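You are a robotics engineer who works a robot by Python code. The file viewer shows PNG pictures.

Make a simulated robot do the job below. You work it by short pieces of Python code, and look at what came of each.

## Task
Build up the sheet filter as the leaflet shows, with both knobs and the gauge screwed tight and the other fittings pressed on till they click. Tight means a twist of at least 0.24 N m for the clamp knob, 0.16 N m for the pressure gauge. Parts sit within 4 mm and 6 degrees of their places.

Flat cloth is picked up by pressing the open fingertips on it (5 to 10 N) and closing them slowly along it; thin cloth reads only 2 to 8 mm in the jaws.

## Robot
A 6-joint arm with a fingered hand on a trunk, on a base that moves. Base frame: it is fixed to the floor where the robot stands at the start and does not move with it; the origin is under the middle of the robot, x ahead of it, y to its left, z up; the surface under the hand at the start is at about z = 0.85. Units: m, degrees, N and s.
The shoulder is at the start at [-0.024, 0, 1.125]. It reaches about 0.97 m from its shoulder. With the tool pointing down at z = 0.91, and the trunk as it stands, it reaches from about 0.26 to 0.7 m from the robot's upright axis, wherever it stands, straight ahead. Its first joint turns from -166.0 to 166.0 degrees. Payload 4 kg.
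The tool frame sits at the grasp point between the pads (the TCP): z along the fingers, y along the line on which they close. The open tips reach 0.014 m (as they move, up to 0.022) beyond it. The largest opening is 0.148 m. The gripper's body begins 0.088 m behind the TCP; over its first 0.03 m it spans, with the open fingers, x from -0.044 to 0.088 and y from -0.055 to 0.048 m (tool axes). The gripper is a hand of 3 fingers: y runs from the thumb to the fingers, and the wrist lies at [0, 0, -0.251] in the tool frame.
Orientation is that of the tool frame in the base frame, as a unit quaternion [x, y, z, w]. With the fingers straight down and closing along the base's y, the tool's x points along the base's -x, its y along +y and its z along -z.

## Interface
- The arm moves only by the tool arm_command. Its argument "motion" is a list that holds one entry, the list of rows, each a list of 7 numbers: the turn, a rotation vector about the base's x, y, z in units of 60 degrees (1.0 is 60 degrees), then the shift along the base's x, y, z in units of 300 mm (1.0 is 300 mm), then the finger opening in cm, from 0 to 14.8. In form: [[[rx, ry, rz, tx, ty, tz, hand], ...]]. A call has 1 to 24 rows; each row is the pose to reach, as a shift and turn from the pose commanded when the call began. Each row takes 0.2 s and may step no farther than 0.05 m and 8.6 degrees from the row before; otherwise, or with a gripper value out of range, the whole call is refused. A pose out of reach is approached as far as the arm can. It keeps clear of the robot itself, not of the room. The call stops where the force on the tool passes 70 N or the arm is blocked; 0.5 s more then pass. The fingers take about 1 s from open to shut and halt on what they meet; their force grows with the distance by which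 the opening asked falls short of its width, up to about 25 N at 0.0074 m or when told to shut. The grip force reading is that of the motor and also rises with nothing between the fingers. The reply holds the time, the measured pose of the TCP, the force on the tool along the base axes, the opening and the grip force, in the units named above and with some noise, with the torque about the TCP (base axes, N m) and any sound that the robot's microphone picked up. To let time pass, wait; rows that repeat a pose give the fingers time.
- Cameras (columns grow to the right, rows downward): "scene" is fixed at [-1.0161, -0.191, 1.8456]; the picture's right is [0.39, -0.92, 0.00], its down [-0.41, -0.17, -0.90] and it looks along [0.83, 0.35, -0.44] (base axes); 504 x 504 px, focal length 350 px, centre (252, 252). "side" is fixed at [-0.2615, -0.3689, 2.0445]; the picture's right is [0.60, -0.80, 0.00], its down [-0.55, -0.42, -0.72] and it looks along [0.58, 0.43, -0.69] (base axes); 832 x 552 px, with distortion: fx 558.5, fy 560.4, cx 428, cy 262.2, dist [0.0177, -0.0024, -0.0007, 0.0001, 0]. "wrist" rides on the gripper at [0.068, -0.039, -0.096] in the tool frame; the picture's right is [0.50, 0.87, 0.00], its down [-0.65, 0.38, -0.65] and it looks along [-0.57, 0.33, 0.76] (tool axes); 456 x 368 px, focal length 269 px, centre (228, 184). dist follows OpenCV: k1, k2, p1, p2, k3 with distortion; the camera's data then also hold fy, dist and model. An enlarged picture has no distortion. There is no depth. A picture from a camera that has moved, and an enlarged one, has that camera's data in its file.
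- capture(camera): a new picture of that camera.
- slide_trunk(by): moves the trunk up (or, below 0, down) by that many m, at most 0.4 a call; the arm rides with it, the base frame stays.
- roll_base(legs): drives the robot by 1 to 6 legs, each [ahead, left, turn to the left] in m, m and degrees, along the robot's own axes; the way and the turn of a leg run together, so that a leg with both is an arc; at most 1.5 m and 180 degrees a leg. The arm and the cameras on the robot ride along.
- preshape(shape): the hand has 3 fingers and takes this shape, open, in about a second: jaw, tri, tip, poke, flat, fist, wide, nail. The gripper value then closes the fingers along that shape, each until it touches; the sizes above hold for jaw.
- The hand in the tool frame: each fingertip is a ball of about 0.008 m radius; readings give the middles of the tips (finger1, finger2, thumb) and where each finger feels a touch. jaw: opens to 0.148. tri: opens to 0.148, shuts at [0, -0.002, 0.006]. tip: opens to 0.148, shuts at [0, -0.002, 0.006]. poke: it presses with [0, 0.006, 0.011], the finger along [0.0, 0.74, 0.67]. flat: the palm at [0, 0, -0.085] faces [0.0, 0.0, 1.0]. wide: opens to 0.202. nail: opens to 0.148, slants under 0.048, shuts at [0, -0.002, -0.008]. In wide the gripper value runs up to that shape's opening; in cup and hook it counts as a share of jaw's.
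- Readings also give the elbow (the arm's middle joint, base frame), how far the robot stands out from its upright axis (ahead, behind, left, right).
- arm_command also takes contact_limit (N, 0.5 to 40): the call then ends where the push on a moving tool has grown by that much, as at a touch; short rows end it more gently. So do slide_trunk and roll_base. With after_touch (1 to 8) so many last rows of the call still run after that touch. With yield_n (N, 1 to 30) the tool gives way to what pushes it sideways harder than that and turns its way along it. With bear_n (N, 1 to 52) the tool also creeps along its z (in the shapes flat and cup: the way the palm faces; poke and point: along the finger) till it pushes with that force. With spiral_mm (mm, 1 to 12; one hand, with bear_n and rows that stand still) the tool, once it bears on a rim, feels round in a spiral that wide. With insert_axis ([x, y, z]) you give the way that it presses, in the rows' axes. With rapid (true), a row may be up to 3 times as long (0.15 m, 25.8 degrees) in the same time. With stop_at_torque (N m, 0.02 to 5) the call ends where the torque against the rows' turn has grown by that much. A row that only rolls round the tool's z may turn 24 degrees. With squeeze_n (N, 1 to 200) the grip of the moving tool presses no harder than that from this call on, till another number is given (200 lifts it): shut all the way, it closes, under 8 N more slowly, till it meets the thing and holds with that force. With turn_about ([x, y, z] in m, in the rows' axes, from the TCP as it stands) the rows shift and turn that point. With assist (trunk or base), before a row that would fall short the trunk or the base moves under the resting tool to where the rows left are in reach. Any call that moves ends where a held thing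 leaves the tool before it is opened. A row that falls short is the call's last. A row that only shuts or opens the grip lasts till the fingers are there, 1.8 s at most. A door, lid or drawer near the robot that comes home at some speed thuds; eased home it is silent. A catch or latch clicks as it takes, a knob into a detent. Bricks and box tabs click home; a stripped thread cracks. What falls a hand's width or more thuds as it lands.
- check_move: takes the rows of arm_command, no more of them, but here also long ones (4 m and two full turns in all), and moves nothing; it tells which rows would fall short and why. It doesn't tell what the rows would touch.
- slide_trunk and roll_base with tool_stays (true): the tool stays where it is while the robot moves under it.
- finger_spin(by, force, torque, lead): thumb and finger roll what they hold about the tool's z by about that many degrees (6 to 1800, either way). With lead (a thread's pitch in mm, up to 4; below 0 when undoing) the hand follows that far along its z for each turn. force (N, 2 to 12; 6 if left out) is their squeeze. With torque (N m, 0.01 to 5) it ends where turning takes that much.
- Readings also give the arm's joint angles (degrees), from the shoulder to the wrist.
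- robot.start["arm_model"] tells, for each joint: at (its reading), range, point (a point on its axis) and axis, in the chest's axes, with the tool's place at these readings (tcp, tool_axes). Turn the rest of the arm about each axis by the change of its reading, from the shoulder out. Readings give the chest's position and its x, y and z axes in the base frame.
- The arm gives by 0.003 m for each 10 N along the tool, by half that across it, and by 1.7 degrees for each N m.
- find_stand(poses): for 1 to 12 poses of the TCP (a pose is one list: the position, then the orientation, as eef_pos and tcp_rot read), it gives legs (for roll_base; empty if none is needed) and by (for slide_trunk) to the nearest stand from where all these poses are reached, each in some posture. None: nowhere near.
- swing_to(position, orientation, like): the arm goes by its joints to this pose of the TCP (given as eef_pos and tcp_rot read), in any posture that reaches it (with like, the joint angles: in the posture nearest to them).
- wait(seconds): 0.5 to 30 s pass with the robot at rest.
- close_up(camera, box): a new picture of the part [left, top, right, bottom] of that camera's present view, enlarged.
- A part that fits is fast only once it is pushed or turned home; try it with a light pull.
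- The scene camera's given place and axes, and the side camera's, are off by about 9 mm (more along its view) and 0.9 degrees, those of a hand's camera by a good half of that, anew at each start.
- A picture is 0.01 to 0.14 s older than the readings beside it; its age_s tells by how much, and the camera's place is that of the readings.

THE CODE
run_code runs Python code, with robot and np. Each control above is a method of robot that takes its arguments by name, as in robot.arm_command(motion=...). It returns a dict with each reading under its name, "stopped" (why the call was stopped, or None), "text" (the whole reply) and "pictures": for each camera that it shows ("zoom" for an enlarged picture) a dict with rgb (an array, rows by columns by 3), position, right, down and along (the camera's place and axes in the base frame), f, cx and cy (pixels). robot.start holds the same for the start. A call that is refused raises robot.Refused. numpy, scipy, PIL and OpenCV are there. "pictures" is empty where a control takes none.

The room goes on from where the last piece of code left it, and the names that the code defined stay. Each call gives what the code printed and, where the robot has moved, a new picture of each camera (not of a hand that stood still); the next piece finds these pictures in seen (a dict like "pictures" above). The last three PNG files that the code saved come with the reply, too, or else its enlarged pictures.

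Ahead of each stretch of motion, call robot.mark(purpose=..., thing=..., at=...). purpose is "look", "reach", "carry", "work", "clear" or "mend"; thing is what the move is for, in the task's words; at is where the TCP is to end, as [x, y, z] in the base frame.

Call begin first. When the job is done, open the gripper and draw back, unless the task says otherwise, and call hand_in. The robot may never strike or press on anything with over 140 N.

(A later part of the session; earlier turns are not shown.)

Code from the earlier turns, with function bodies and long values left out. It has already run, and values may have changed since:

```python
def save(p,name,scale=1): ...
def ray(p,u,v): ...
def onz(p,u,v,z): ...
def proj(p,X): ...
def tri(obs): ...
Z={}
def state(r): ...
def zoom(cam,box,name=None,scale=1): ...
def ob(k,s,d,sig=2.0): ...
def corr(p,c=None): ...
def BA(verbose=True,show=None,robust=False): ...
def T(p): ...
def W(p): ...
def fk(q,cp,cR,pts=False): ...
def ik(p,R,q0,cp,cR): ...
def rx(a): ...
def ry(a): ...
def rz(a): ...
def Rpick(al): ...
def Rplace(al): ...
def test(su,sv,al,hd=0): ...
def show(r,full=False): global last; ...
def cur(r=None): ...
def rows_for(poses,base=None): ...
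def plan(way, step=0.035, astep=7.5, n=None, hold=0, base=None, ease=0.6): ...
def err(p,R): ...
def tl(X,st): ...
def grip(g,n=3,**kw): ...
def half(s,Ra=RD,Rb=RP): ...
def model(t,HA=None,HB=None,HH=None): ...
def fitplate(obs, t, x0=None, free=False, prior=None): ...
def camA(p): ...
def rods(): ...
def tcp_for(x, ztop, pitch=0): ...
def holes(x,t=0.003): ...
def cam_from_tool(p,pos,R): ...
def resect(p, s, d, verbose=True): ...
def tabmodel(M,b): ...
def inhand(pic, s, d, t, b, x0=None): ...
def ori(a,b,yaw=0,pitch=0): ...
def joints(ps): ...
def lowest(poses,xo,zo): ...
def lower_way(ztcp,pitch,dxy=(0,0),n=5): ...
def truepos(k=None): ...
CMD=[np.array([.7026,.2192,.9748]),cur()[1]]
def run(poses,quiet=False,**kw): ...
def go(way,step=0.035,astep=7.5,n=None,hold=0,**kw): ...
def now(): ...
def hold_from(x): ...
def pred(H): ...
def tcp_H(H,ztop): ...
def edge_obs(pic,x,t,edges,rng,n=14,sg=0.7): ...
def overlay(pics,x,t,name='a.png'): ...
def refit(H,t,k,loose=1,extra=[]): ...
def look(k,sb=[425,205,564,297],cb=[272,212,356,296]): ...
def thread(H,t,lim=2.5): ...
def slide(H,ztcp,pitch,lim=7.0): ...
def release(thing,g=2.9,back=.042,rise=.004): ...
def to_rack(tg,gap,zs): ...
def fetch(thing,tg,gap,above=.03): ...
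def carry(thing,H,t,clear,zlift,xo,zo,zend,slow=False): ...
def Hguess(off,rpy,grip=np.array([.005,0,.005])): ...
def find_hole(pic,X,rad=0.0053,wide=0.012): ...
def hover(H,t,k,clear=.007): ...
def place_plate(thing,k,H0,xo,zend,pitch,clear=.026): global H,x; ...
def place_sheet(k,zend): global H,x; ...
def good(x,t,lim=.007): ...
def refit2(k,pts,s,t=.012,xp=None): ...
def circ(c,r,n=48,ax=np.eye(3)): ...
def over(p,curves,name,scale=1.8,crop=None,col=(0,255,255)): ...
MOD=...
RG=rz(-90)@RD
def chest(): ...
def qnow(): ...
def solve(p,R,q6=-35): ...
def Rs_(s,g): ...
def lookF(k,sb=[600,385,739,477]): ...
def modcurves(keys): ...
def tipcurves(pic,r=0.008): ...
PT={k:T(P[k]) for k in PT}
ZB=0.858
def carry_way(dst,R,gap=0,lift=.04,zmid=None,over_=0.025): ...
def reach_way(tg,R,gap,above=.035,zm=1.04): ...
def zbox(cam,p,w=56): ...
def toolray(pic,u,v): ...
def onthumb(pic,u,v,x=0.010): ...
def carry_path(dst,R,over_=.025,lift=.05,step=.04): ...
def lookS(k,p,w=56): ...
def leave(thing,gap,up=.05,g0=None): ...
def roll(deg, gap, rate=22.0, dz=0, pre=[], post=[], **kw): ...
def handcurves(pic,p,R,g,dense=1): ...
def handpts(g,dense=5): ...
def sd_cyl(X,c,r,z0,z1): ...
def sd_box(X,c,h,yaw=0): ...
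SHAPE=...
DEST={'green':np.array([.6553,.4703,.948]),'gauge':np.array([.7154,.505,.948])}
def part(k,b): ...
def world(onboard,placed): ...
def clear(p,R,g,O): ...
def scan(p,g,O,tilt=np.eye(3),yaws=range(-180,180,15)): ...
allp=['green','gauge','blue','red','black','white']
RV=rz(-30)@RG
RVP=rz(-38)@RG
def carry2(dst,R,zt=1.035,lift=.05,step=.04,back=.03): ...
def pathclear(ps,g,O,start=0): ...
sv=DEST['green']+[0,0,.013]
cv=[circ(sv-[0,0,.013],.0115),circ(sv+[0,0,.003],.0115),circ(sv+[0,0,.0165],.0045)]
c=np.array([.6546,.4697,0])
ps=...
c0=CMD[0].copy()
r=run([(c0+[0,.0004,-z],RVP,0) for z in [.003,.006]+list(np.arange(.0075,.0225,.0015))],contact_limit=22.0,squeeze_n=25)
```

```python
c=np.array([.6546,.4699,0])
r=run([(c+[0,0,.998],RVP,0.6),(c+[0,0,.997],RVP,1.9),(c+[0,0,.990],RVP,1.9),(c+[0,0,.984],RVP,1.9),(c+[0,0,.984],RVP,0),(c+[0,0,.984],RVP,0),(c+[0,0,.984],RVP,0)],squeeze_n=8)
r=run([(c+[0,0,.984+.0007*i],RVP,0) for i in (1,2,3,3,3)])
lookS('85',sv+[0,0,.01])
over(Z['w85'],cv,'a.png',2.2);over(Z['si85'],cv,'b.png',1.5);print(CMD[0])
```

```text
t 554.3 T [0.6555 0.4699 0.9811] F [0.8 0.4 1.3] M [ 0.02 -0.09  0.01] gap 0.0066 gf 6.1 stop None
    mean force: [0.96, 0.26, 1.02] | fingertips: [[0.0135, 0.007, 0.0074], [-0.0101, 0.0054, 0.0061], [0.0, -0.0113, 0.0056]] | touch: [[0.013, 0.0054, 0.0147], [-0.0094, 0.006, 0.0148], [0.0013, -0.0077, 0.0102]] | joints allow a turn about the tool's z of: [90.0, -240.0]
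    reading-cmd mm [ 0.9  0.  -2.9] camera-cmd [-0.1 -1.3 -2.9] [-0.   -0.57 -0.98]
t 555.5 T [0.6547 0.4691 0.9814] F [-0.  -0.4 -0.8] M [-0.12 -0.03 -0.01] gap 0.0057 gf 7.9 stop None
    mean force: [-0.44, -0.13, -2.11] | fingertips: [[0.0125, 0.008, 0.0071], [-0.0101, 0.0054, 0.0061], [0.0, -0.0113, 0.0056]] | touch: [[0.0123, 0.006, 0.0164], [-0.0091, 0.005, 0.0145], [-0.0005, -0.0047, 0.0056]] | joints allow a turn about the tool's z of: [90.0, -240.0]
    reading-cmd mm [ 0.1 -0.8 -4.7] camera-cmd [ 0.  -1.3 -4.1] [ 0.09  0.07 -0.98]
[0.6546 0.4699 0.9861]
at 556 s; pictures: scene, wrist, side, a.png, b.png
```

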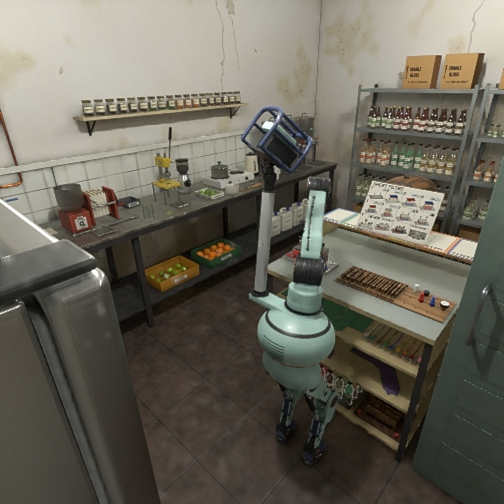

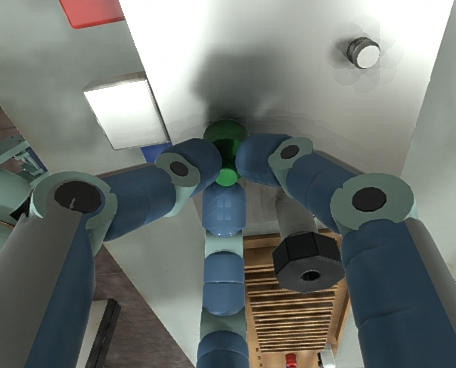

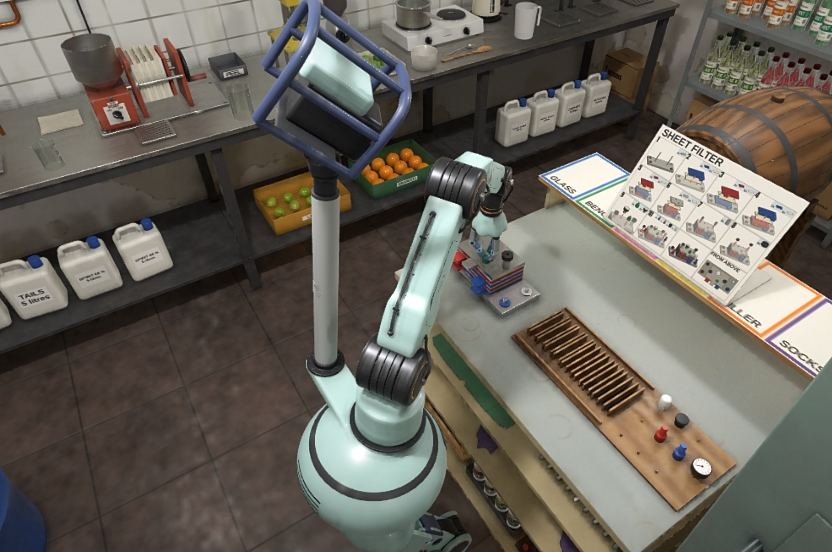

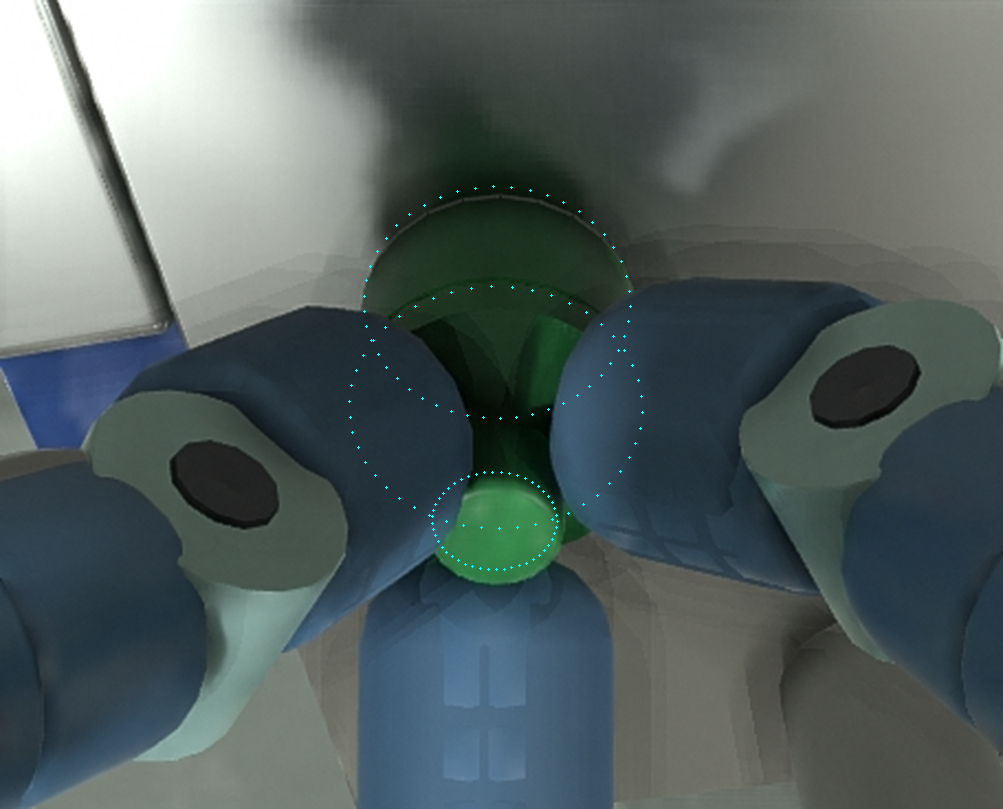

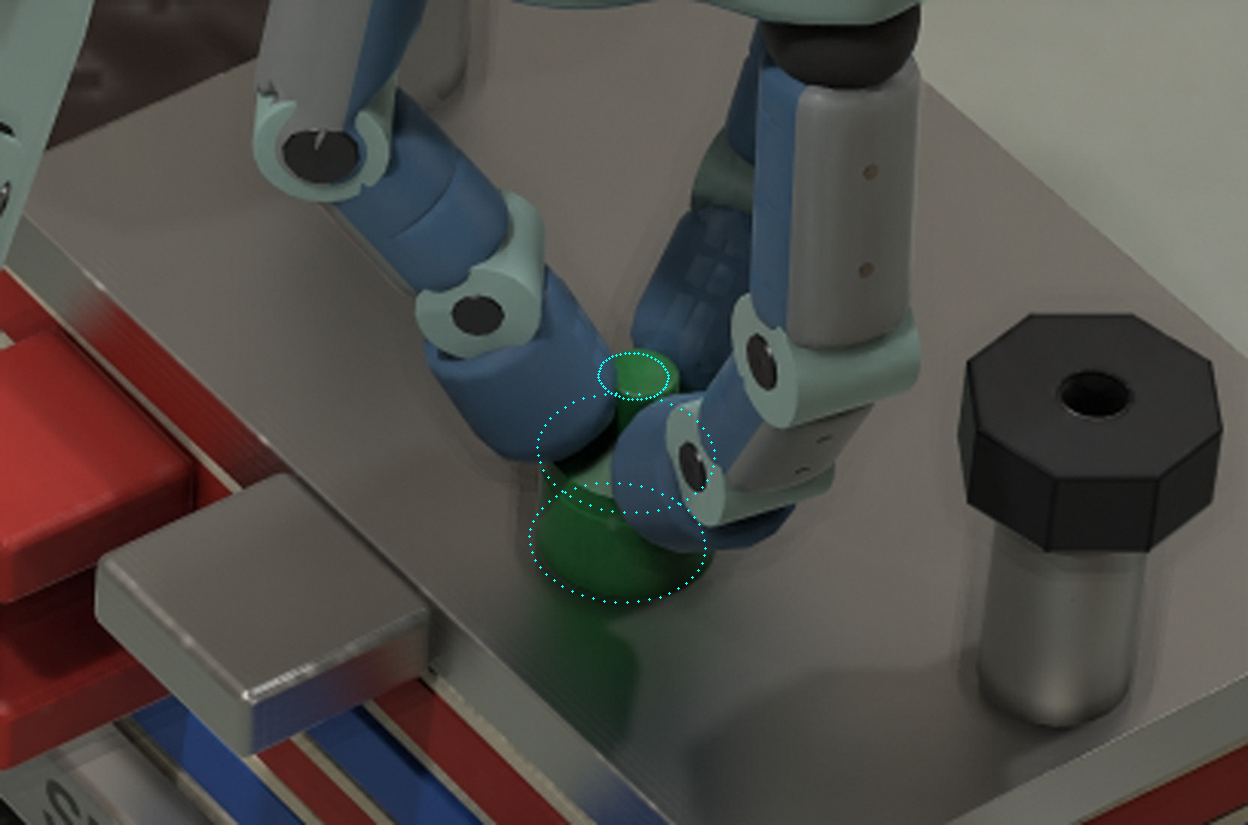

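```python
CMD[0]=CMD[0]-[0,0,.0028]
tg=np.r_[PT['gauge'][:2],ZB+.0355]
p0=CMD[0].copy();R0=CMD[1]
robot.mark(purpose='clear',thing='green vent',at=W(p0+[0,0,.045]).tolist())
r=run([(p0,R0,2.0),(p0+[0,0,.004],R0,2.2),(p0+[0,0,.02],R0,2.4),(p0+[0,0,.045],R0,2.6)],quiet=True)
robot.mark(purpose='reach',thing='pressure gauge',at=W(tg).tolist())
way=[([p0[0]+.002,p0[1]-.045,1.042],half(.06,R0,RV),3.0),([.675,.11,1.02],half(.55,R0,RV),5.3),([tg[0]-.004,tg[1]+.03,tg[2]+.07],half(.98,R0,RV),5.3),(tg+[0,0,.03],RV,5.3)]
ps=plan(way,step=.044,base=tuple(CMD));print(len(ps));joints(ps);pathclear(ps,None,world(allp[2:],['green']))
r=run(ps,quiet=True)
MOD['gauge']=[(.011,0),(.02,.038),(.02,.022)]
lookF('86',[640,405,779,497]);Z['si86f']=zoom('side',[425,205,564,297])
over(Z['w86'],modcurves(['blue','gauge'])+tipcurves(Z['w86']),'a.png',2.6);save(Z['si86'],'b.png',1.3);save(Z['si86f'],'c.png',1.3)
```

```text
t 557.4 T [0.6554 0.4691 1.0263] F [ 0.2 -0.5  0.3] M [-0.01 -0.03 -0.01] gap 0.0263 gf 0.1 stop None
    reading-cmd mm [ 0.8 -0.8 -2. ] camera-cmd [ 1.  -1.1 -1. ] [ 0.09  0.07 -0.98]
20
max joint step [5. 5. 6. 1. 2. 6.] min|J5| 53.0 end [ 41.  52.  59.   5.  64. -12.] 0.0
30kn 28kn 30kn 37kn 66kn 100kn 129ra 126ra 122ra 118ra 114ra 110ra 105ra 89re 75re 68bl 59bl 49bl 33bl 31bl
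t 561.8 T [ 0.702  -0.2527  0.923 ] F [-0.2  0.2 -0.3] M [0.03 0.01 0.01] gap 0.0524 gf 0.1 stop None
    reading-cmd mm [ 0.4 -0.2 -0.5] camera-cmd [ 0.5 -1.1 -1.7] [ 0.06 -0.25 -1.08]
at 562 s; pictures: scene, wrist, side, a.png, b.png, c.png
```

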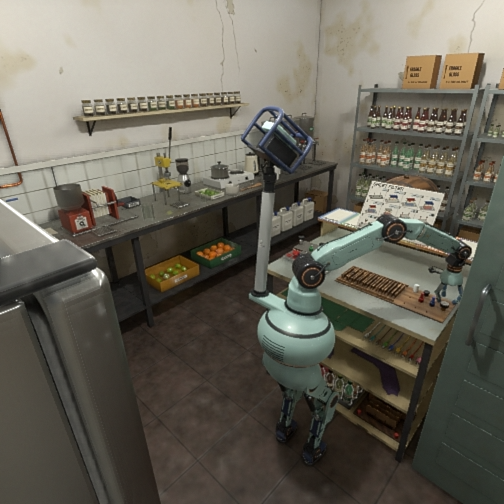

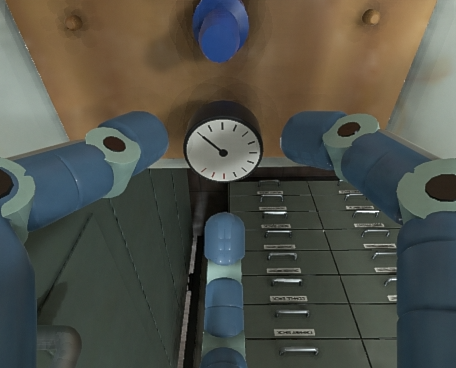

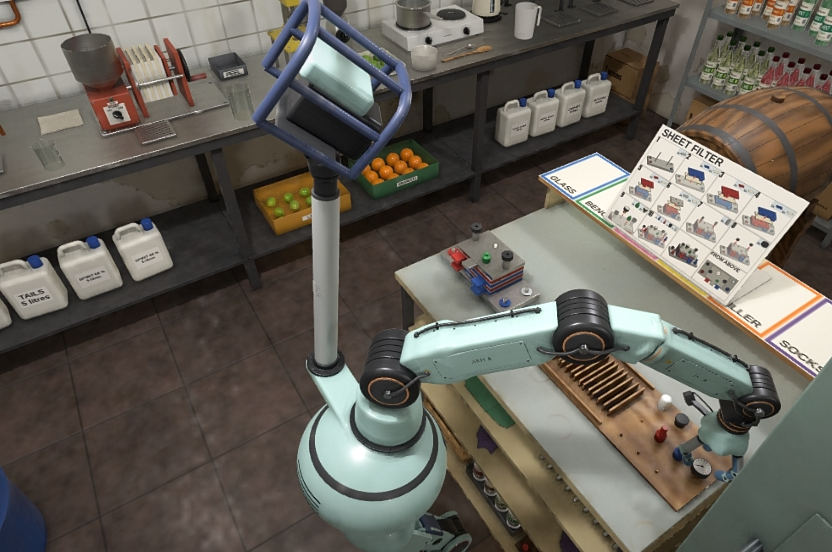

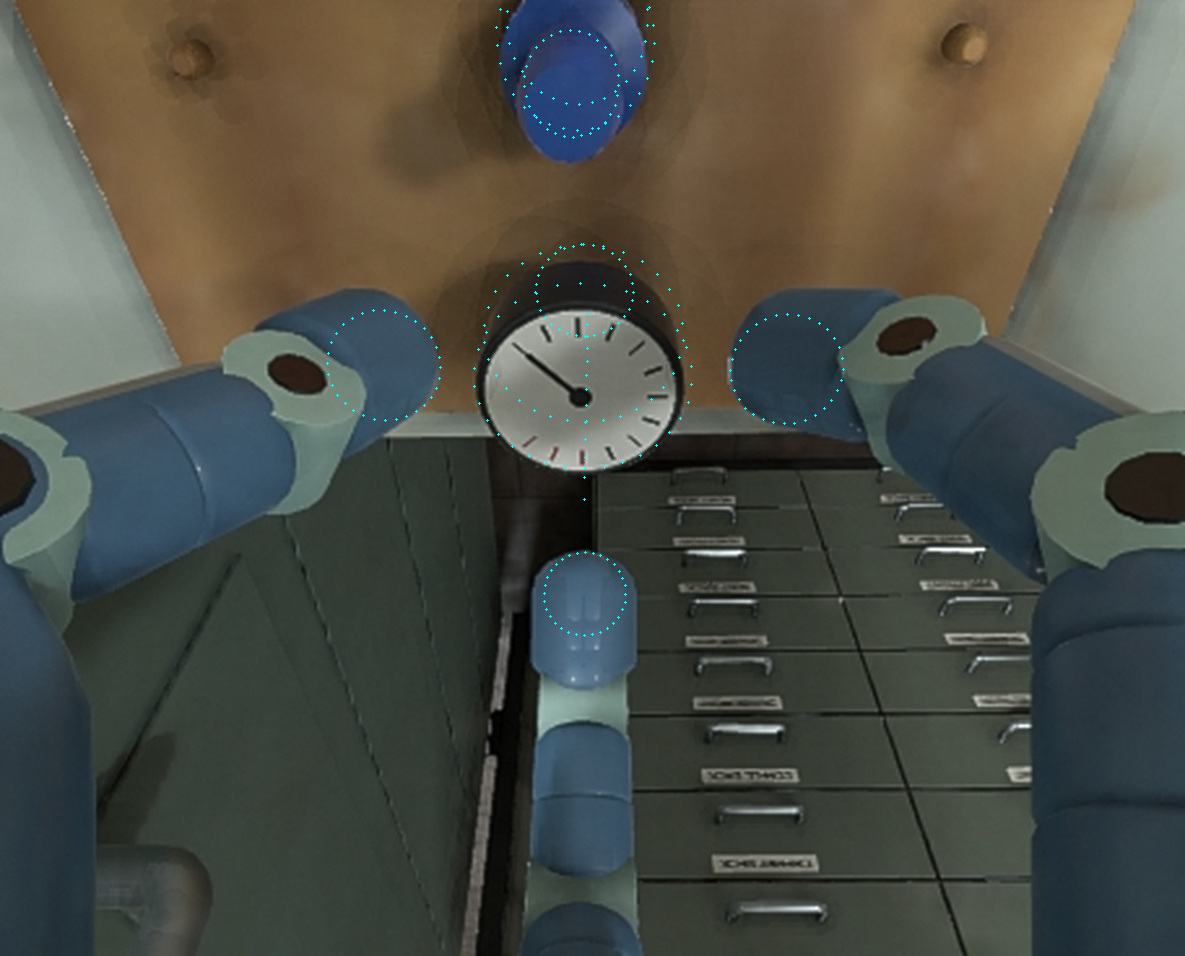

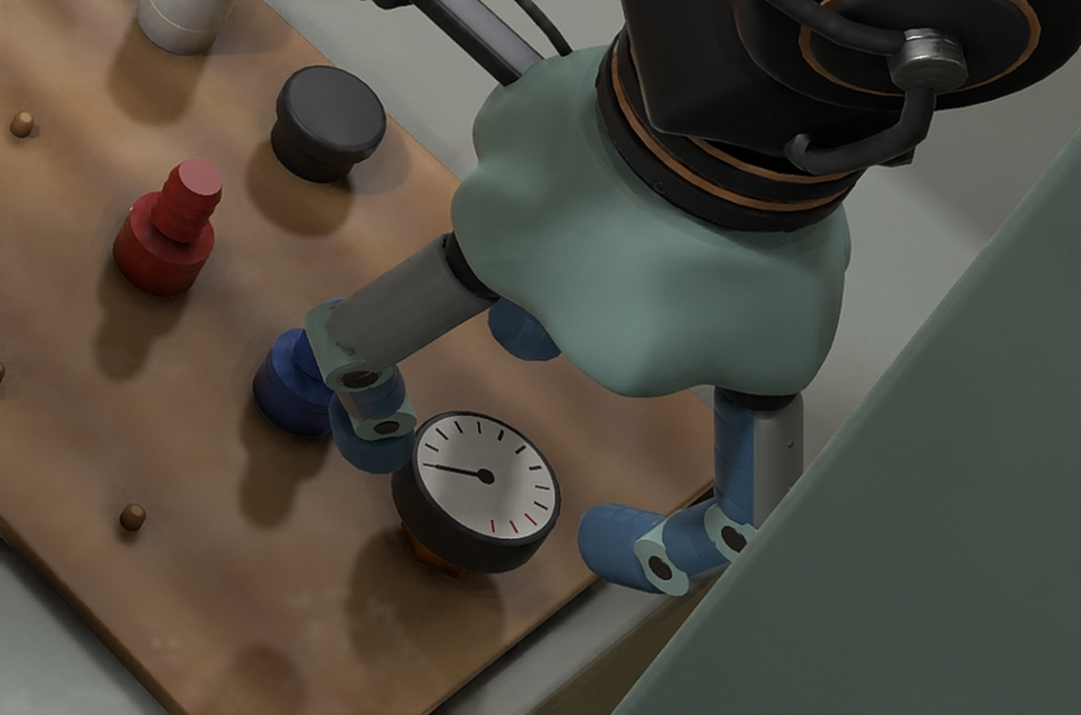

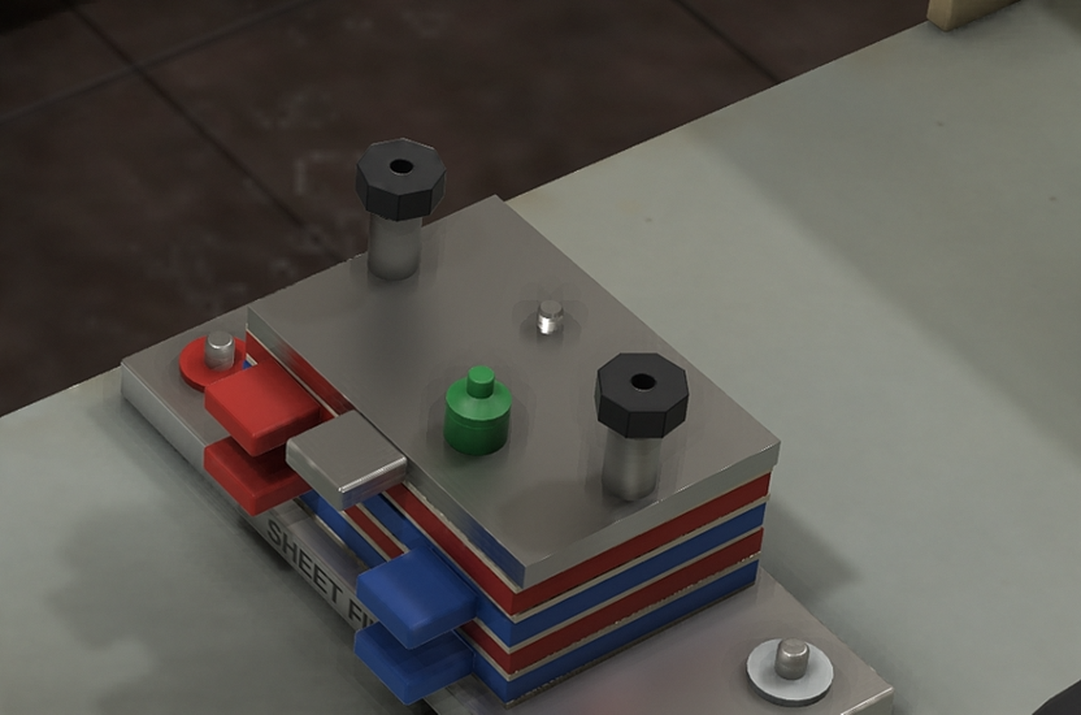

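```python
tg=tg+[-.0009,-.0008,0]
r=go([(tg,RV,5.3)],step=.007,contact_limit=3.0,quiet=True)
assert not r['stopped']
r=run([(tg,RV,g) for g in (4.6,4.0,3.4,0,0,0)],squeeze_n=12)
lookF('87',[640,405,779,497]);Z['w87z']=zoom('wrist',[150,85,304,235])
over(Z['w87z'],modcurves(['gauge'])+tipcurves(Z['w87z']),'a.png',2.2);save(Z['si87'],'b.png',1.3)
# the gauge's stud, from hand-camera pictures taken while the hand stood on the vent
print([k for k in Z if k.startswith('w8')])
```

```text
t 563.4 T [ 0.7022 -0.2534  0.8941] F [-0.3 -0.  -0.5] M [-0.01  0.04  0.03] gap 0.0524 gf 0.1 stop None
    reading-cmd mm [ 1.5 -0.1  0.6] camera-cmd [0.9 0.3 1.4] [-0.03 -0.32 -1.08]
t 565.5 T [ 0.7022 -0.2534  0.8942] F [-0.7  0.4 -0.2] M [ 0.01  0.01 -0.02] gap 0.0404 gf 12.1 stop None
    mean force: [-0.09, 0.21, 0.1] | fingertips: [[0.0207, 0.0115, 0.0043], [-0.0216, 0.0126, 0.0056], [0.0001, -0.0258, 0.005]] | touch: [[0.0175, 0.0104, 0.0044], [-0.0173, 0.01, 0.0055], [0.0006, -0.0193, 0.0052]] | joints allow a turn about the tool's z of: [180.0, -160.0]
    reading-cmd mm [ 1.5 -0.1  0.7] camera-cmd [0.8 0.4 1.4] [-0.03 -0.32 -1.08]
['w8', 'w80', 'w81', 'w82', 'w83', 'w84', 'w85', 'w86', 'w87', 'w87z']
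at 566 s; pictures: scene, wrist, side, a.png, b.png
```

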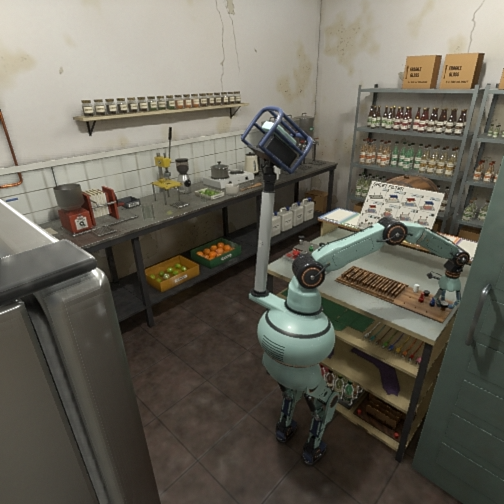

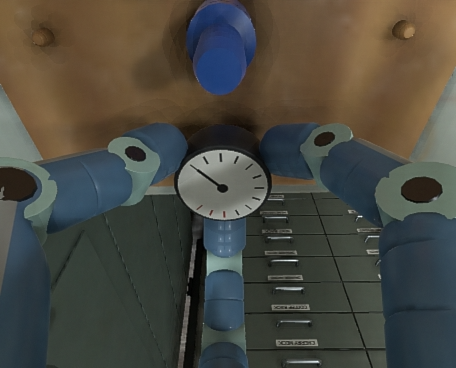

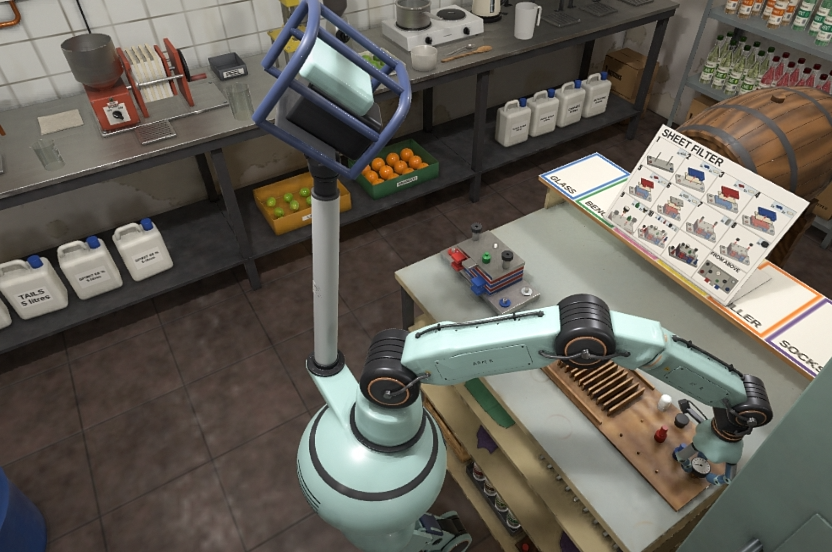

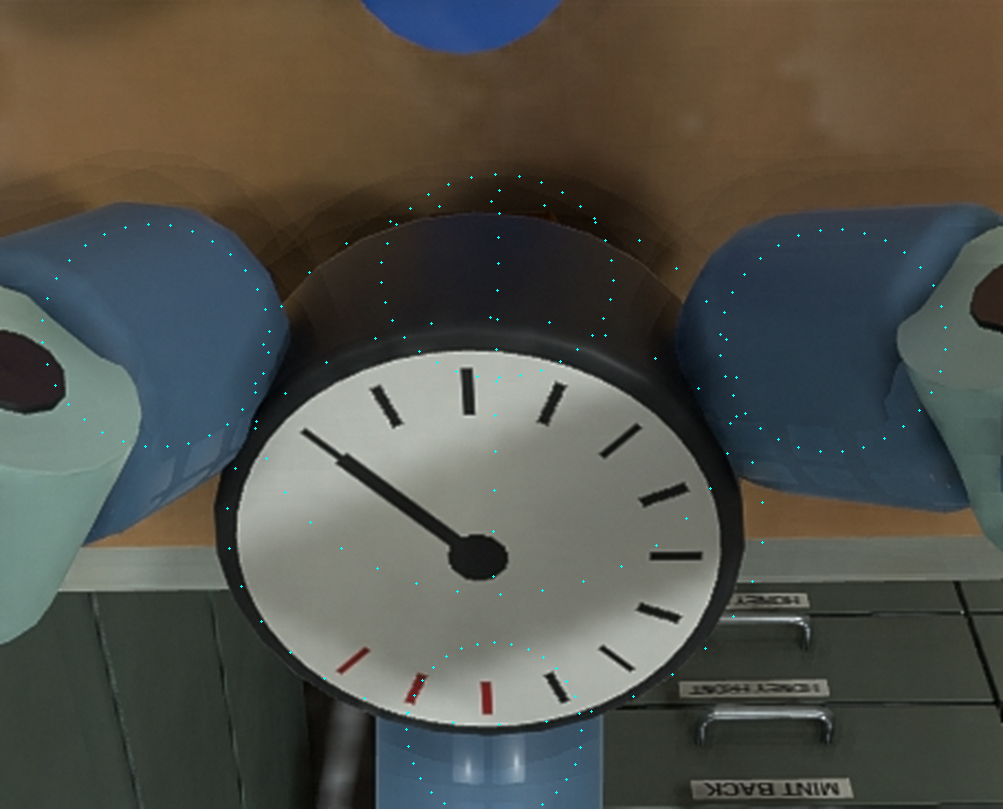

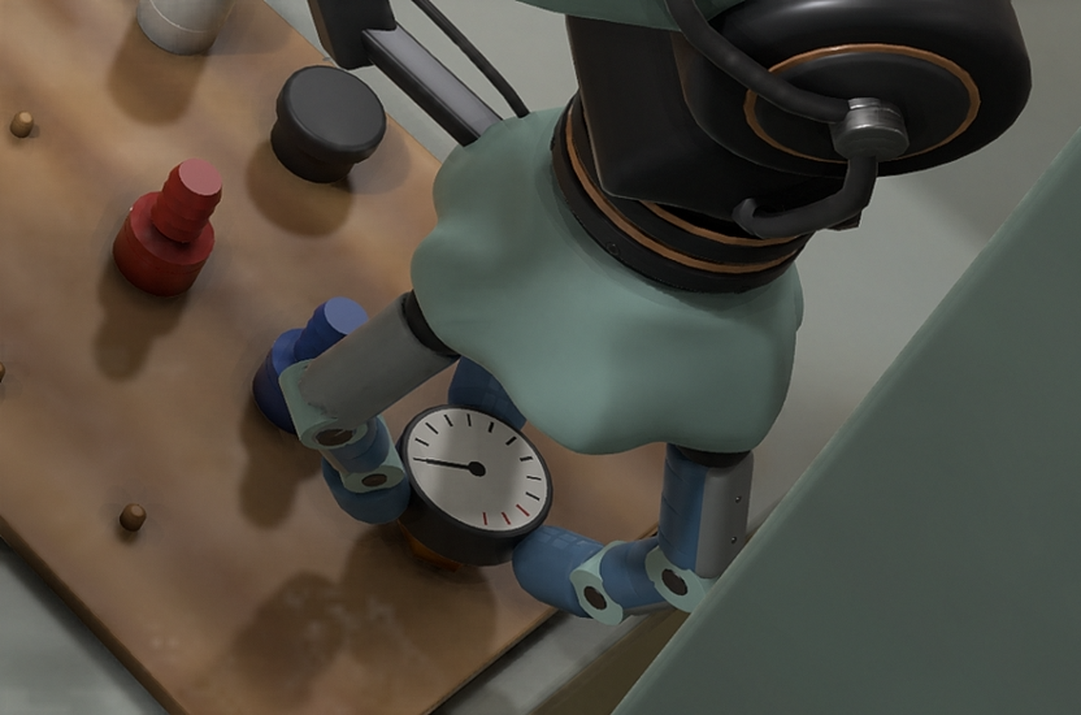

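```python
RGP=rz(10)@RG
dst=np.array([.7144,.5056,1.003])
ps=carry2(dst,RGP,1.058,lift=.07,step=.043,back=.035);print(len(ps));joints(ps);pathclear(ps,.036,world(allp[2:],['green']))
def partclear(ps,k,dz,O):
    out=[];pr=[tuple(CMD)+(0,)]+list(ps)
    pts=np.array([[r_*np.cos(t),r_*np.sin(t),z] for r_,a_,c_ in SHAPE[k] for z in (a_,c_) for t in np.arange(0,6.28,.4)])-[0,0,dz]
    for a,b in zip(pr,pr[1:]):
        out.append(min((f(a[0]*(1-s)+b[0]*s+pts).min(),n) for s in (.25,.5,.75,1) for n,f in O))
    print('part',' '.join('%.0f%s'%(c*1000,n[:2]) for c,n in out))
partclear(ps,'gauge',.0355,world(allp[2:],['green']))
```

```text
26
max joint step [5. 4. 6. 1. 4. 3.] min|J5| 59.0 end [-33.  39.  69.  -5.  66.  25.] 0.0
26bl 28bl 28bl 35bl 55bl 66bl 79bl 91bl 103re 113re 135re 145ra 149ra 151ra 153ra 153ra 150kn 116kn 86kn 61kn 49kn 46kn 46kn 49kn 29kn 22kn
part 20bl 22bl 25bl 29bl 38bl 46bl 57bl 70bl 81re 97re 118ra 124ra 128ra 131ra 132ra 133ra 134ra 125kn 89kn 55kn 29kn 25kn 25kn 32kn 30kn 19st
at 566 s; pictures: none, as the robot has not moved
```

```python
robot.mark(purpose='carry',thing='pressure gauge',at=W(DEST['gauge']+[0,0,.038]).tolist())
ps=carry2(dst,RGP,1.055,lift=.07,step=.046,back=.035);print(len(ps))
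r=run(ps)
sg=np.array([.7154,.505,.9566])
lookS('88',sg+[0,0,.015])
cv=[circ(sg,.005),circ(sg-[0,0,.0086],.005),circ(sg+[0,0,.010],.011),circ(sg+[0,0,.048],.019),circ(sg+[0,0,.048],.002)]
over(Z['w88'],cv,'a.png',2.6);over(Z['si88'],cv,'b.png',1.5)
Z['sc88']=zoom('scene',zbox('scene',sg+[0,0,.015],30));over(Z['sc88'],cv,'c.png',1.5)
```

```text
26
t 568.6 T [0.6973 0.0683 1.0506] F [-0.   0.9 -1.1] M [-0.01  0.02 -0.01] gap 0.041 gf 11.5 stop None
    fingertips: [[0.0214, 0.0106, 0.0039], [-0.0205, 0.0122, 0.004], [-0.0004, -0.0275, 0.0055]] | touch: [[0.0158, 0.0078, 0.0047], [-0.0162, 0.0073, 0.005], [0.0005, -0.0231, 0.0044]] | joints allow a turn about the tool's z of: [170.0, -170.0]
t 571.6 T [0.7161 0.5052 1.0029] F [ 0.5  0.5 -0.6] M [-0.01  0.03  0.  ] gap 0.0405 gf 12.0 stop None
    fingertips: [[0.0214, 0.0106, 0.0039], [-0.0208, 0.0111, 0.0032], [-0.0004, -0.0275, 0.0055]] | touch: [[0.0159, 0.0085, 0.0048], [-0.0168, 0.0078, 0.0053], [-0.0002, -0.0214, 0.0048]] | joints allow a turn about the tool's z of: [140.0, -190.0]
    reading-cmd mm [ 1.7 -0.4 -0.1] camera-cmd [ 1.8 -1.3 -1. ] [ 0.26 -0.01 -1.02]
at 572 s; pictures: scene, wrist, side, a.png, b.png, c.png
```

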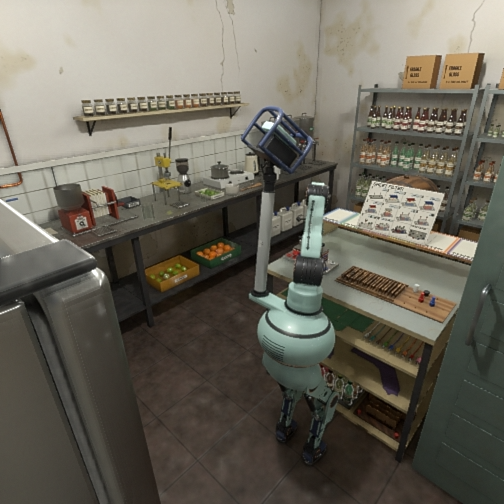

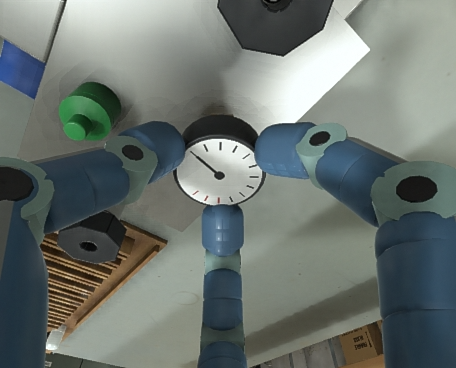

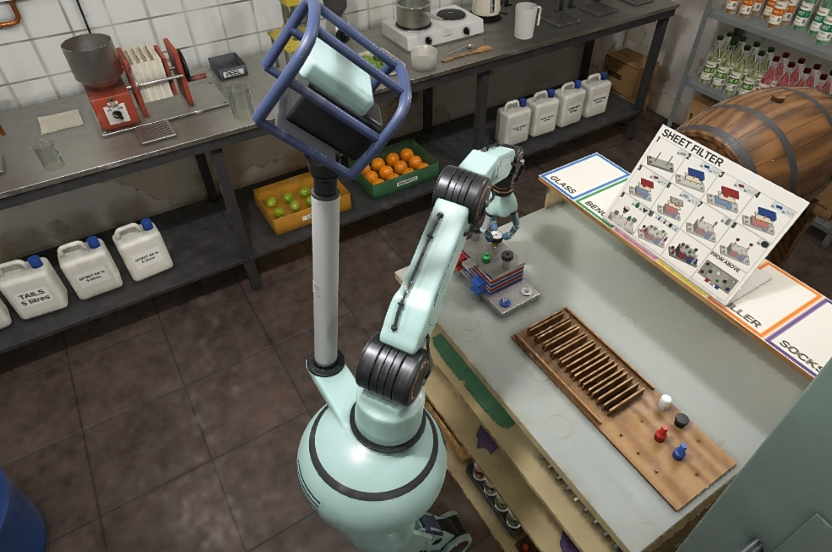

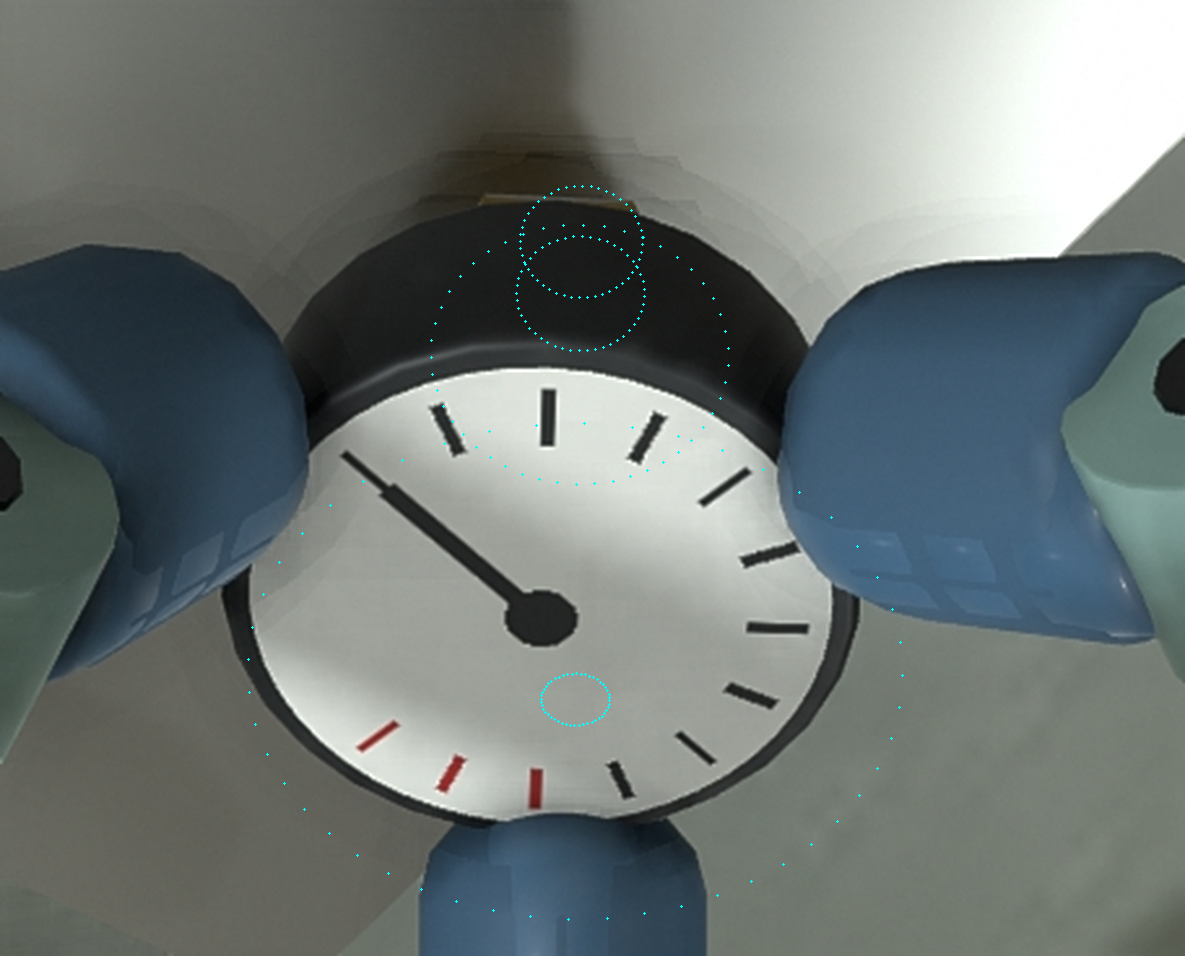

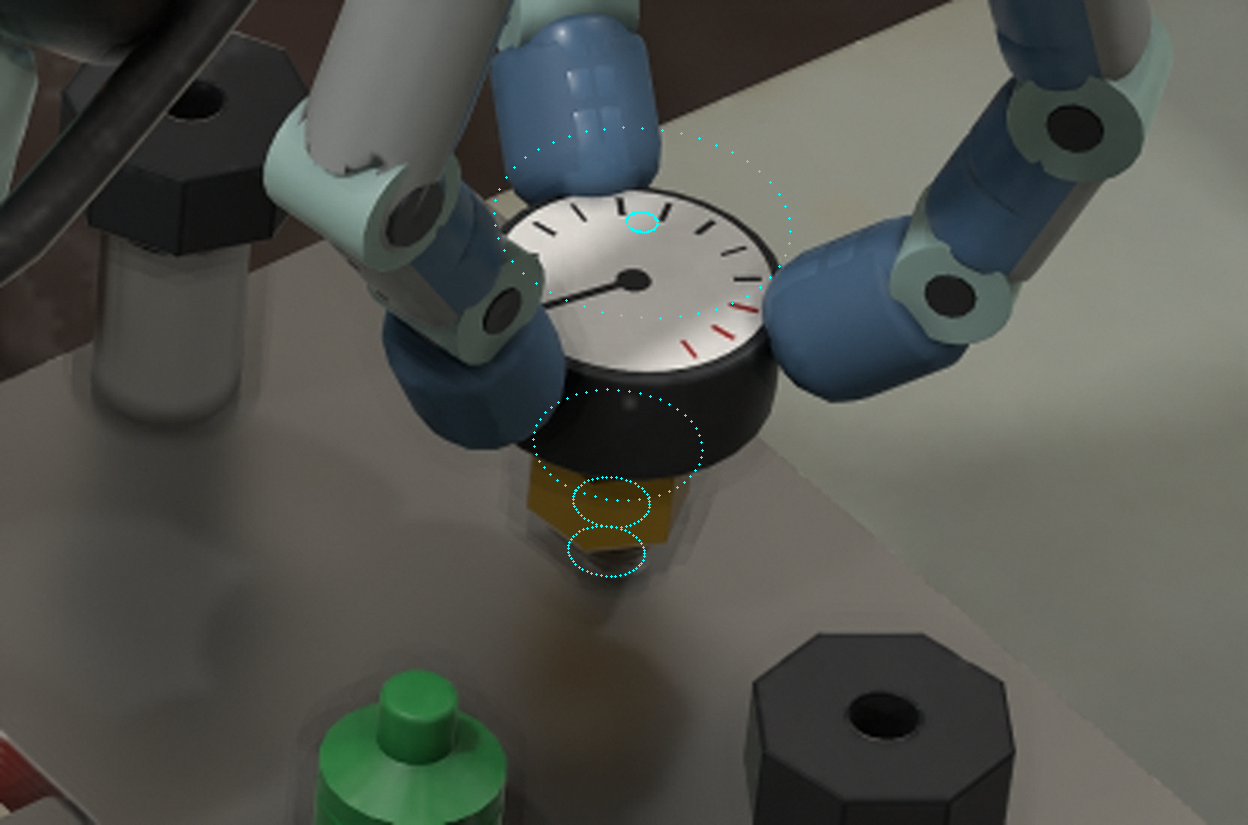

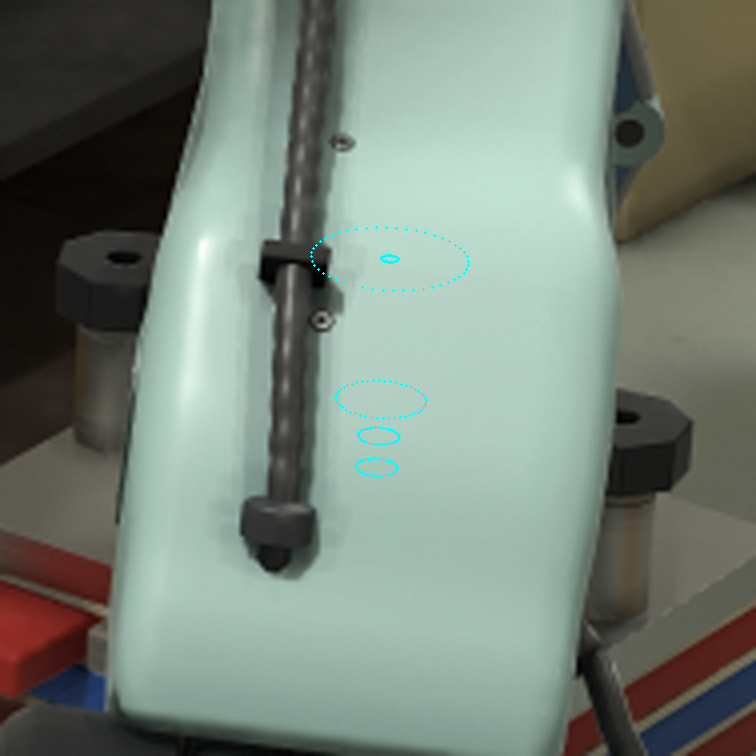

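```python
X,e=tri([(corr(Z['w88']),541/2.6,618/2.6),(corr(Z['si88']),633/1.5,280/1.5)]);print(T(X),T(X)-sg,e)
X0,e=tri([(corr(Z['w87z']),478/2.2,557/2.2),(corr(Z['si87']),476/1.3,468/1.3)]);print('at pick',T(X0),T(X0)-T(Z['si87']['st']['pos']),e)
Z['w88f']=zoom('wrist',[0,0,456,368])
kn=[circ([.6889,.4203,.9967],.0045),circ([.6865,.564,.9967],.016),circ(DEST['green']+[0,0,.03],.0045),circ(DEST['green'],.0115)]
over(Z['w88f'],kn,'a.png',2.6)
Z['si88z']=zoom('side',zbox('side',sg+[0,0,.012],24));
c_=T(X);cv2=[circ(c_-[0,0,.001],.019),circ(c_-[0,0,.016],.019),circ(sg,.005),circ(sg-[0,0,.0086],.005)]
over(Z['si88z'],cv2,'b.png',1.5)
Z['w88z']=zoom('wrist',[190,95,258,150]);over(Z['w88z'],cv2,'c.png',2)
```

```text
[0.7137 0.5035 0.9968] [-0.0017 -0.0015  0.0402] [8.725003278089396e-05, 8.725003278086355e-05]
at pick [ 0.6999 -0.2504  0.899 ] [-0.0023  0.003   0.0048] [0.0006542922785878069, 0.0006542922785880299]
at 572 s; pictures: a.png, b.png, c.png
```

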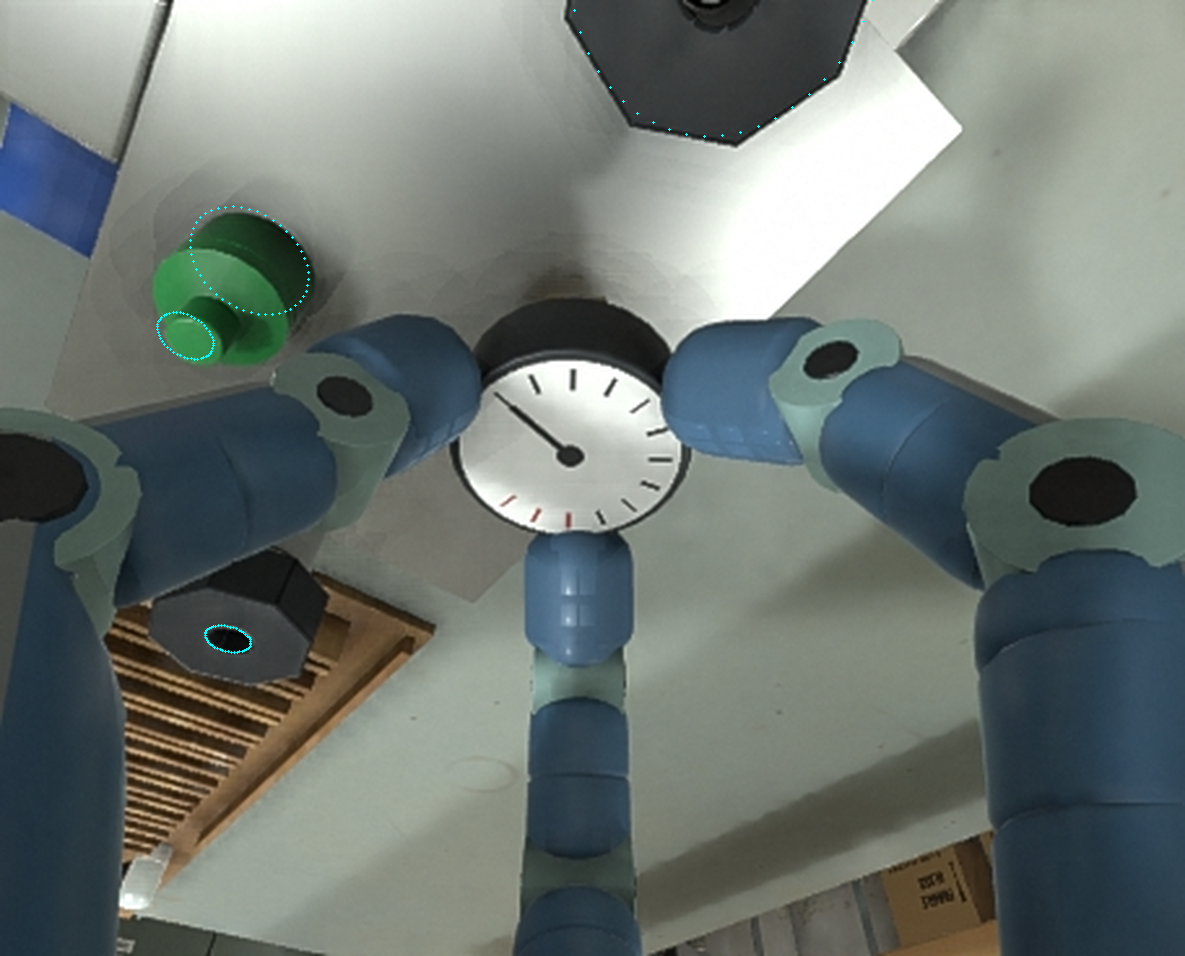

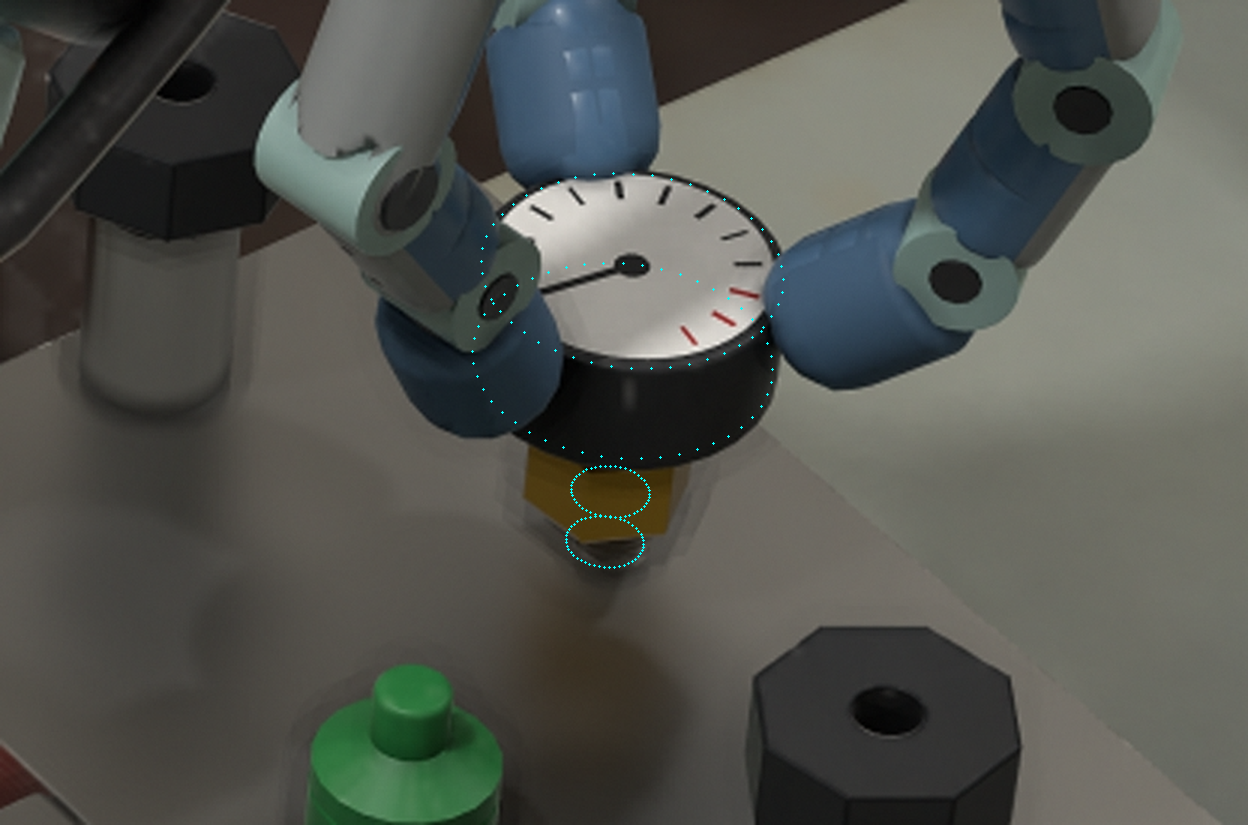

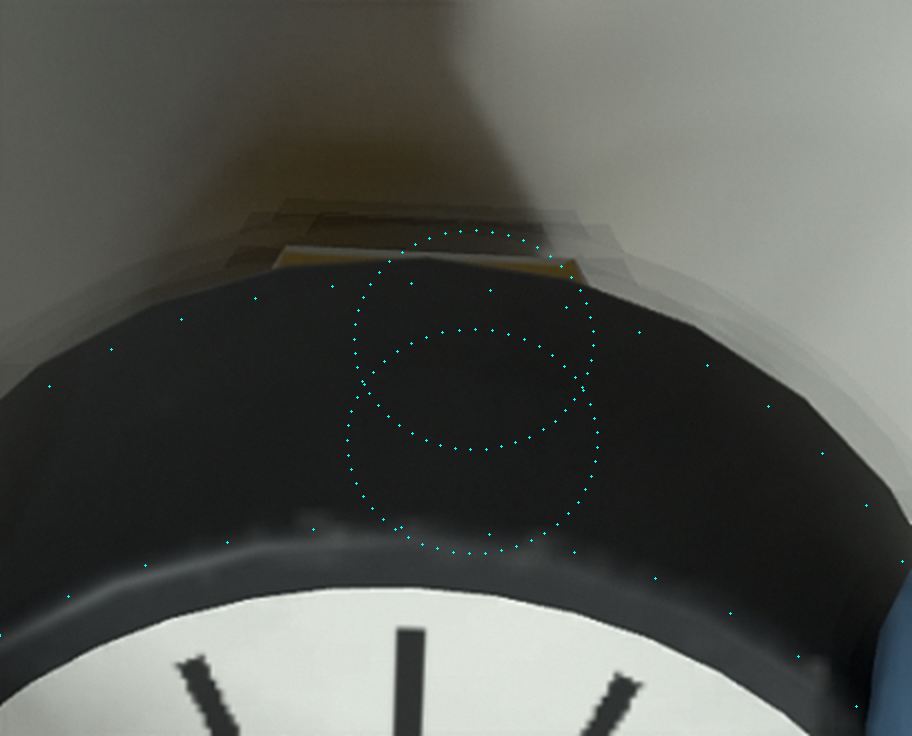

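```python
c0=CMD[0].copy();d=np.array([.0016,.0012,0])
ps=[(c0+d+[0,0,-.0003],RGP,0)]+[(c0+d+[0,0,-.002*i],RGP,0) for i in range(1,9)]
r=run(ps,contact_limit=4.0)
lookS('89',sg+[0,0,.015])
cv=[circ(sg-[0,0,.0086],.011),circ(sg+[0,0,.0294],.019),circ(sg+[0,0,.031],.002)]
over(Z['w89'],cv,'a.png',2.2);over(Z['si89'],cv,'b.png',1.5);print(CMD[0])
```

```text
t 573.3 T [0.7159 0.5048 0.9978] F [ 2.3 -0.5 -0.6] M [ 0.06 -0.02  0.02] gap 0.0404 gf 11.9 stop stopped in row 6: the force on the tool changed by as much as was asked; the commanded pose now lies on the row's line, as far along as the tool got
    fingertips: [[0.0209, 0.0094, 0.0042], [-0.0209, 0.0111, 0.005], [-0.0004, -0.0275, 0.0055]] | touch: [[0.0163, 0.0075, 0.0063], [-0.017, 0.0072, 0.0063], [-0.0003, -0.0213, 0.0062]] | joints allow a turn about the tool's z of: [140.0, -190.0]
    reading-cmd mm [-0.1 -2.   0. ] camera-cmd [-0.1 -2.6 -0.8] [ 0.3  -0.17 -1.02]
[0.716  0.5068 0.9978]
at 573 s; pictures: scene, wrist, side, a.png, b.png
```

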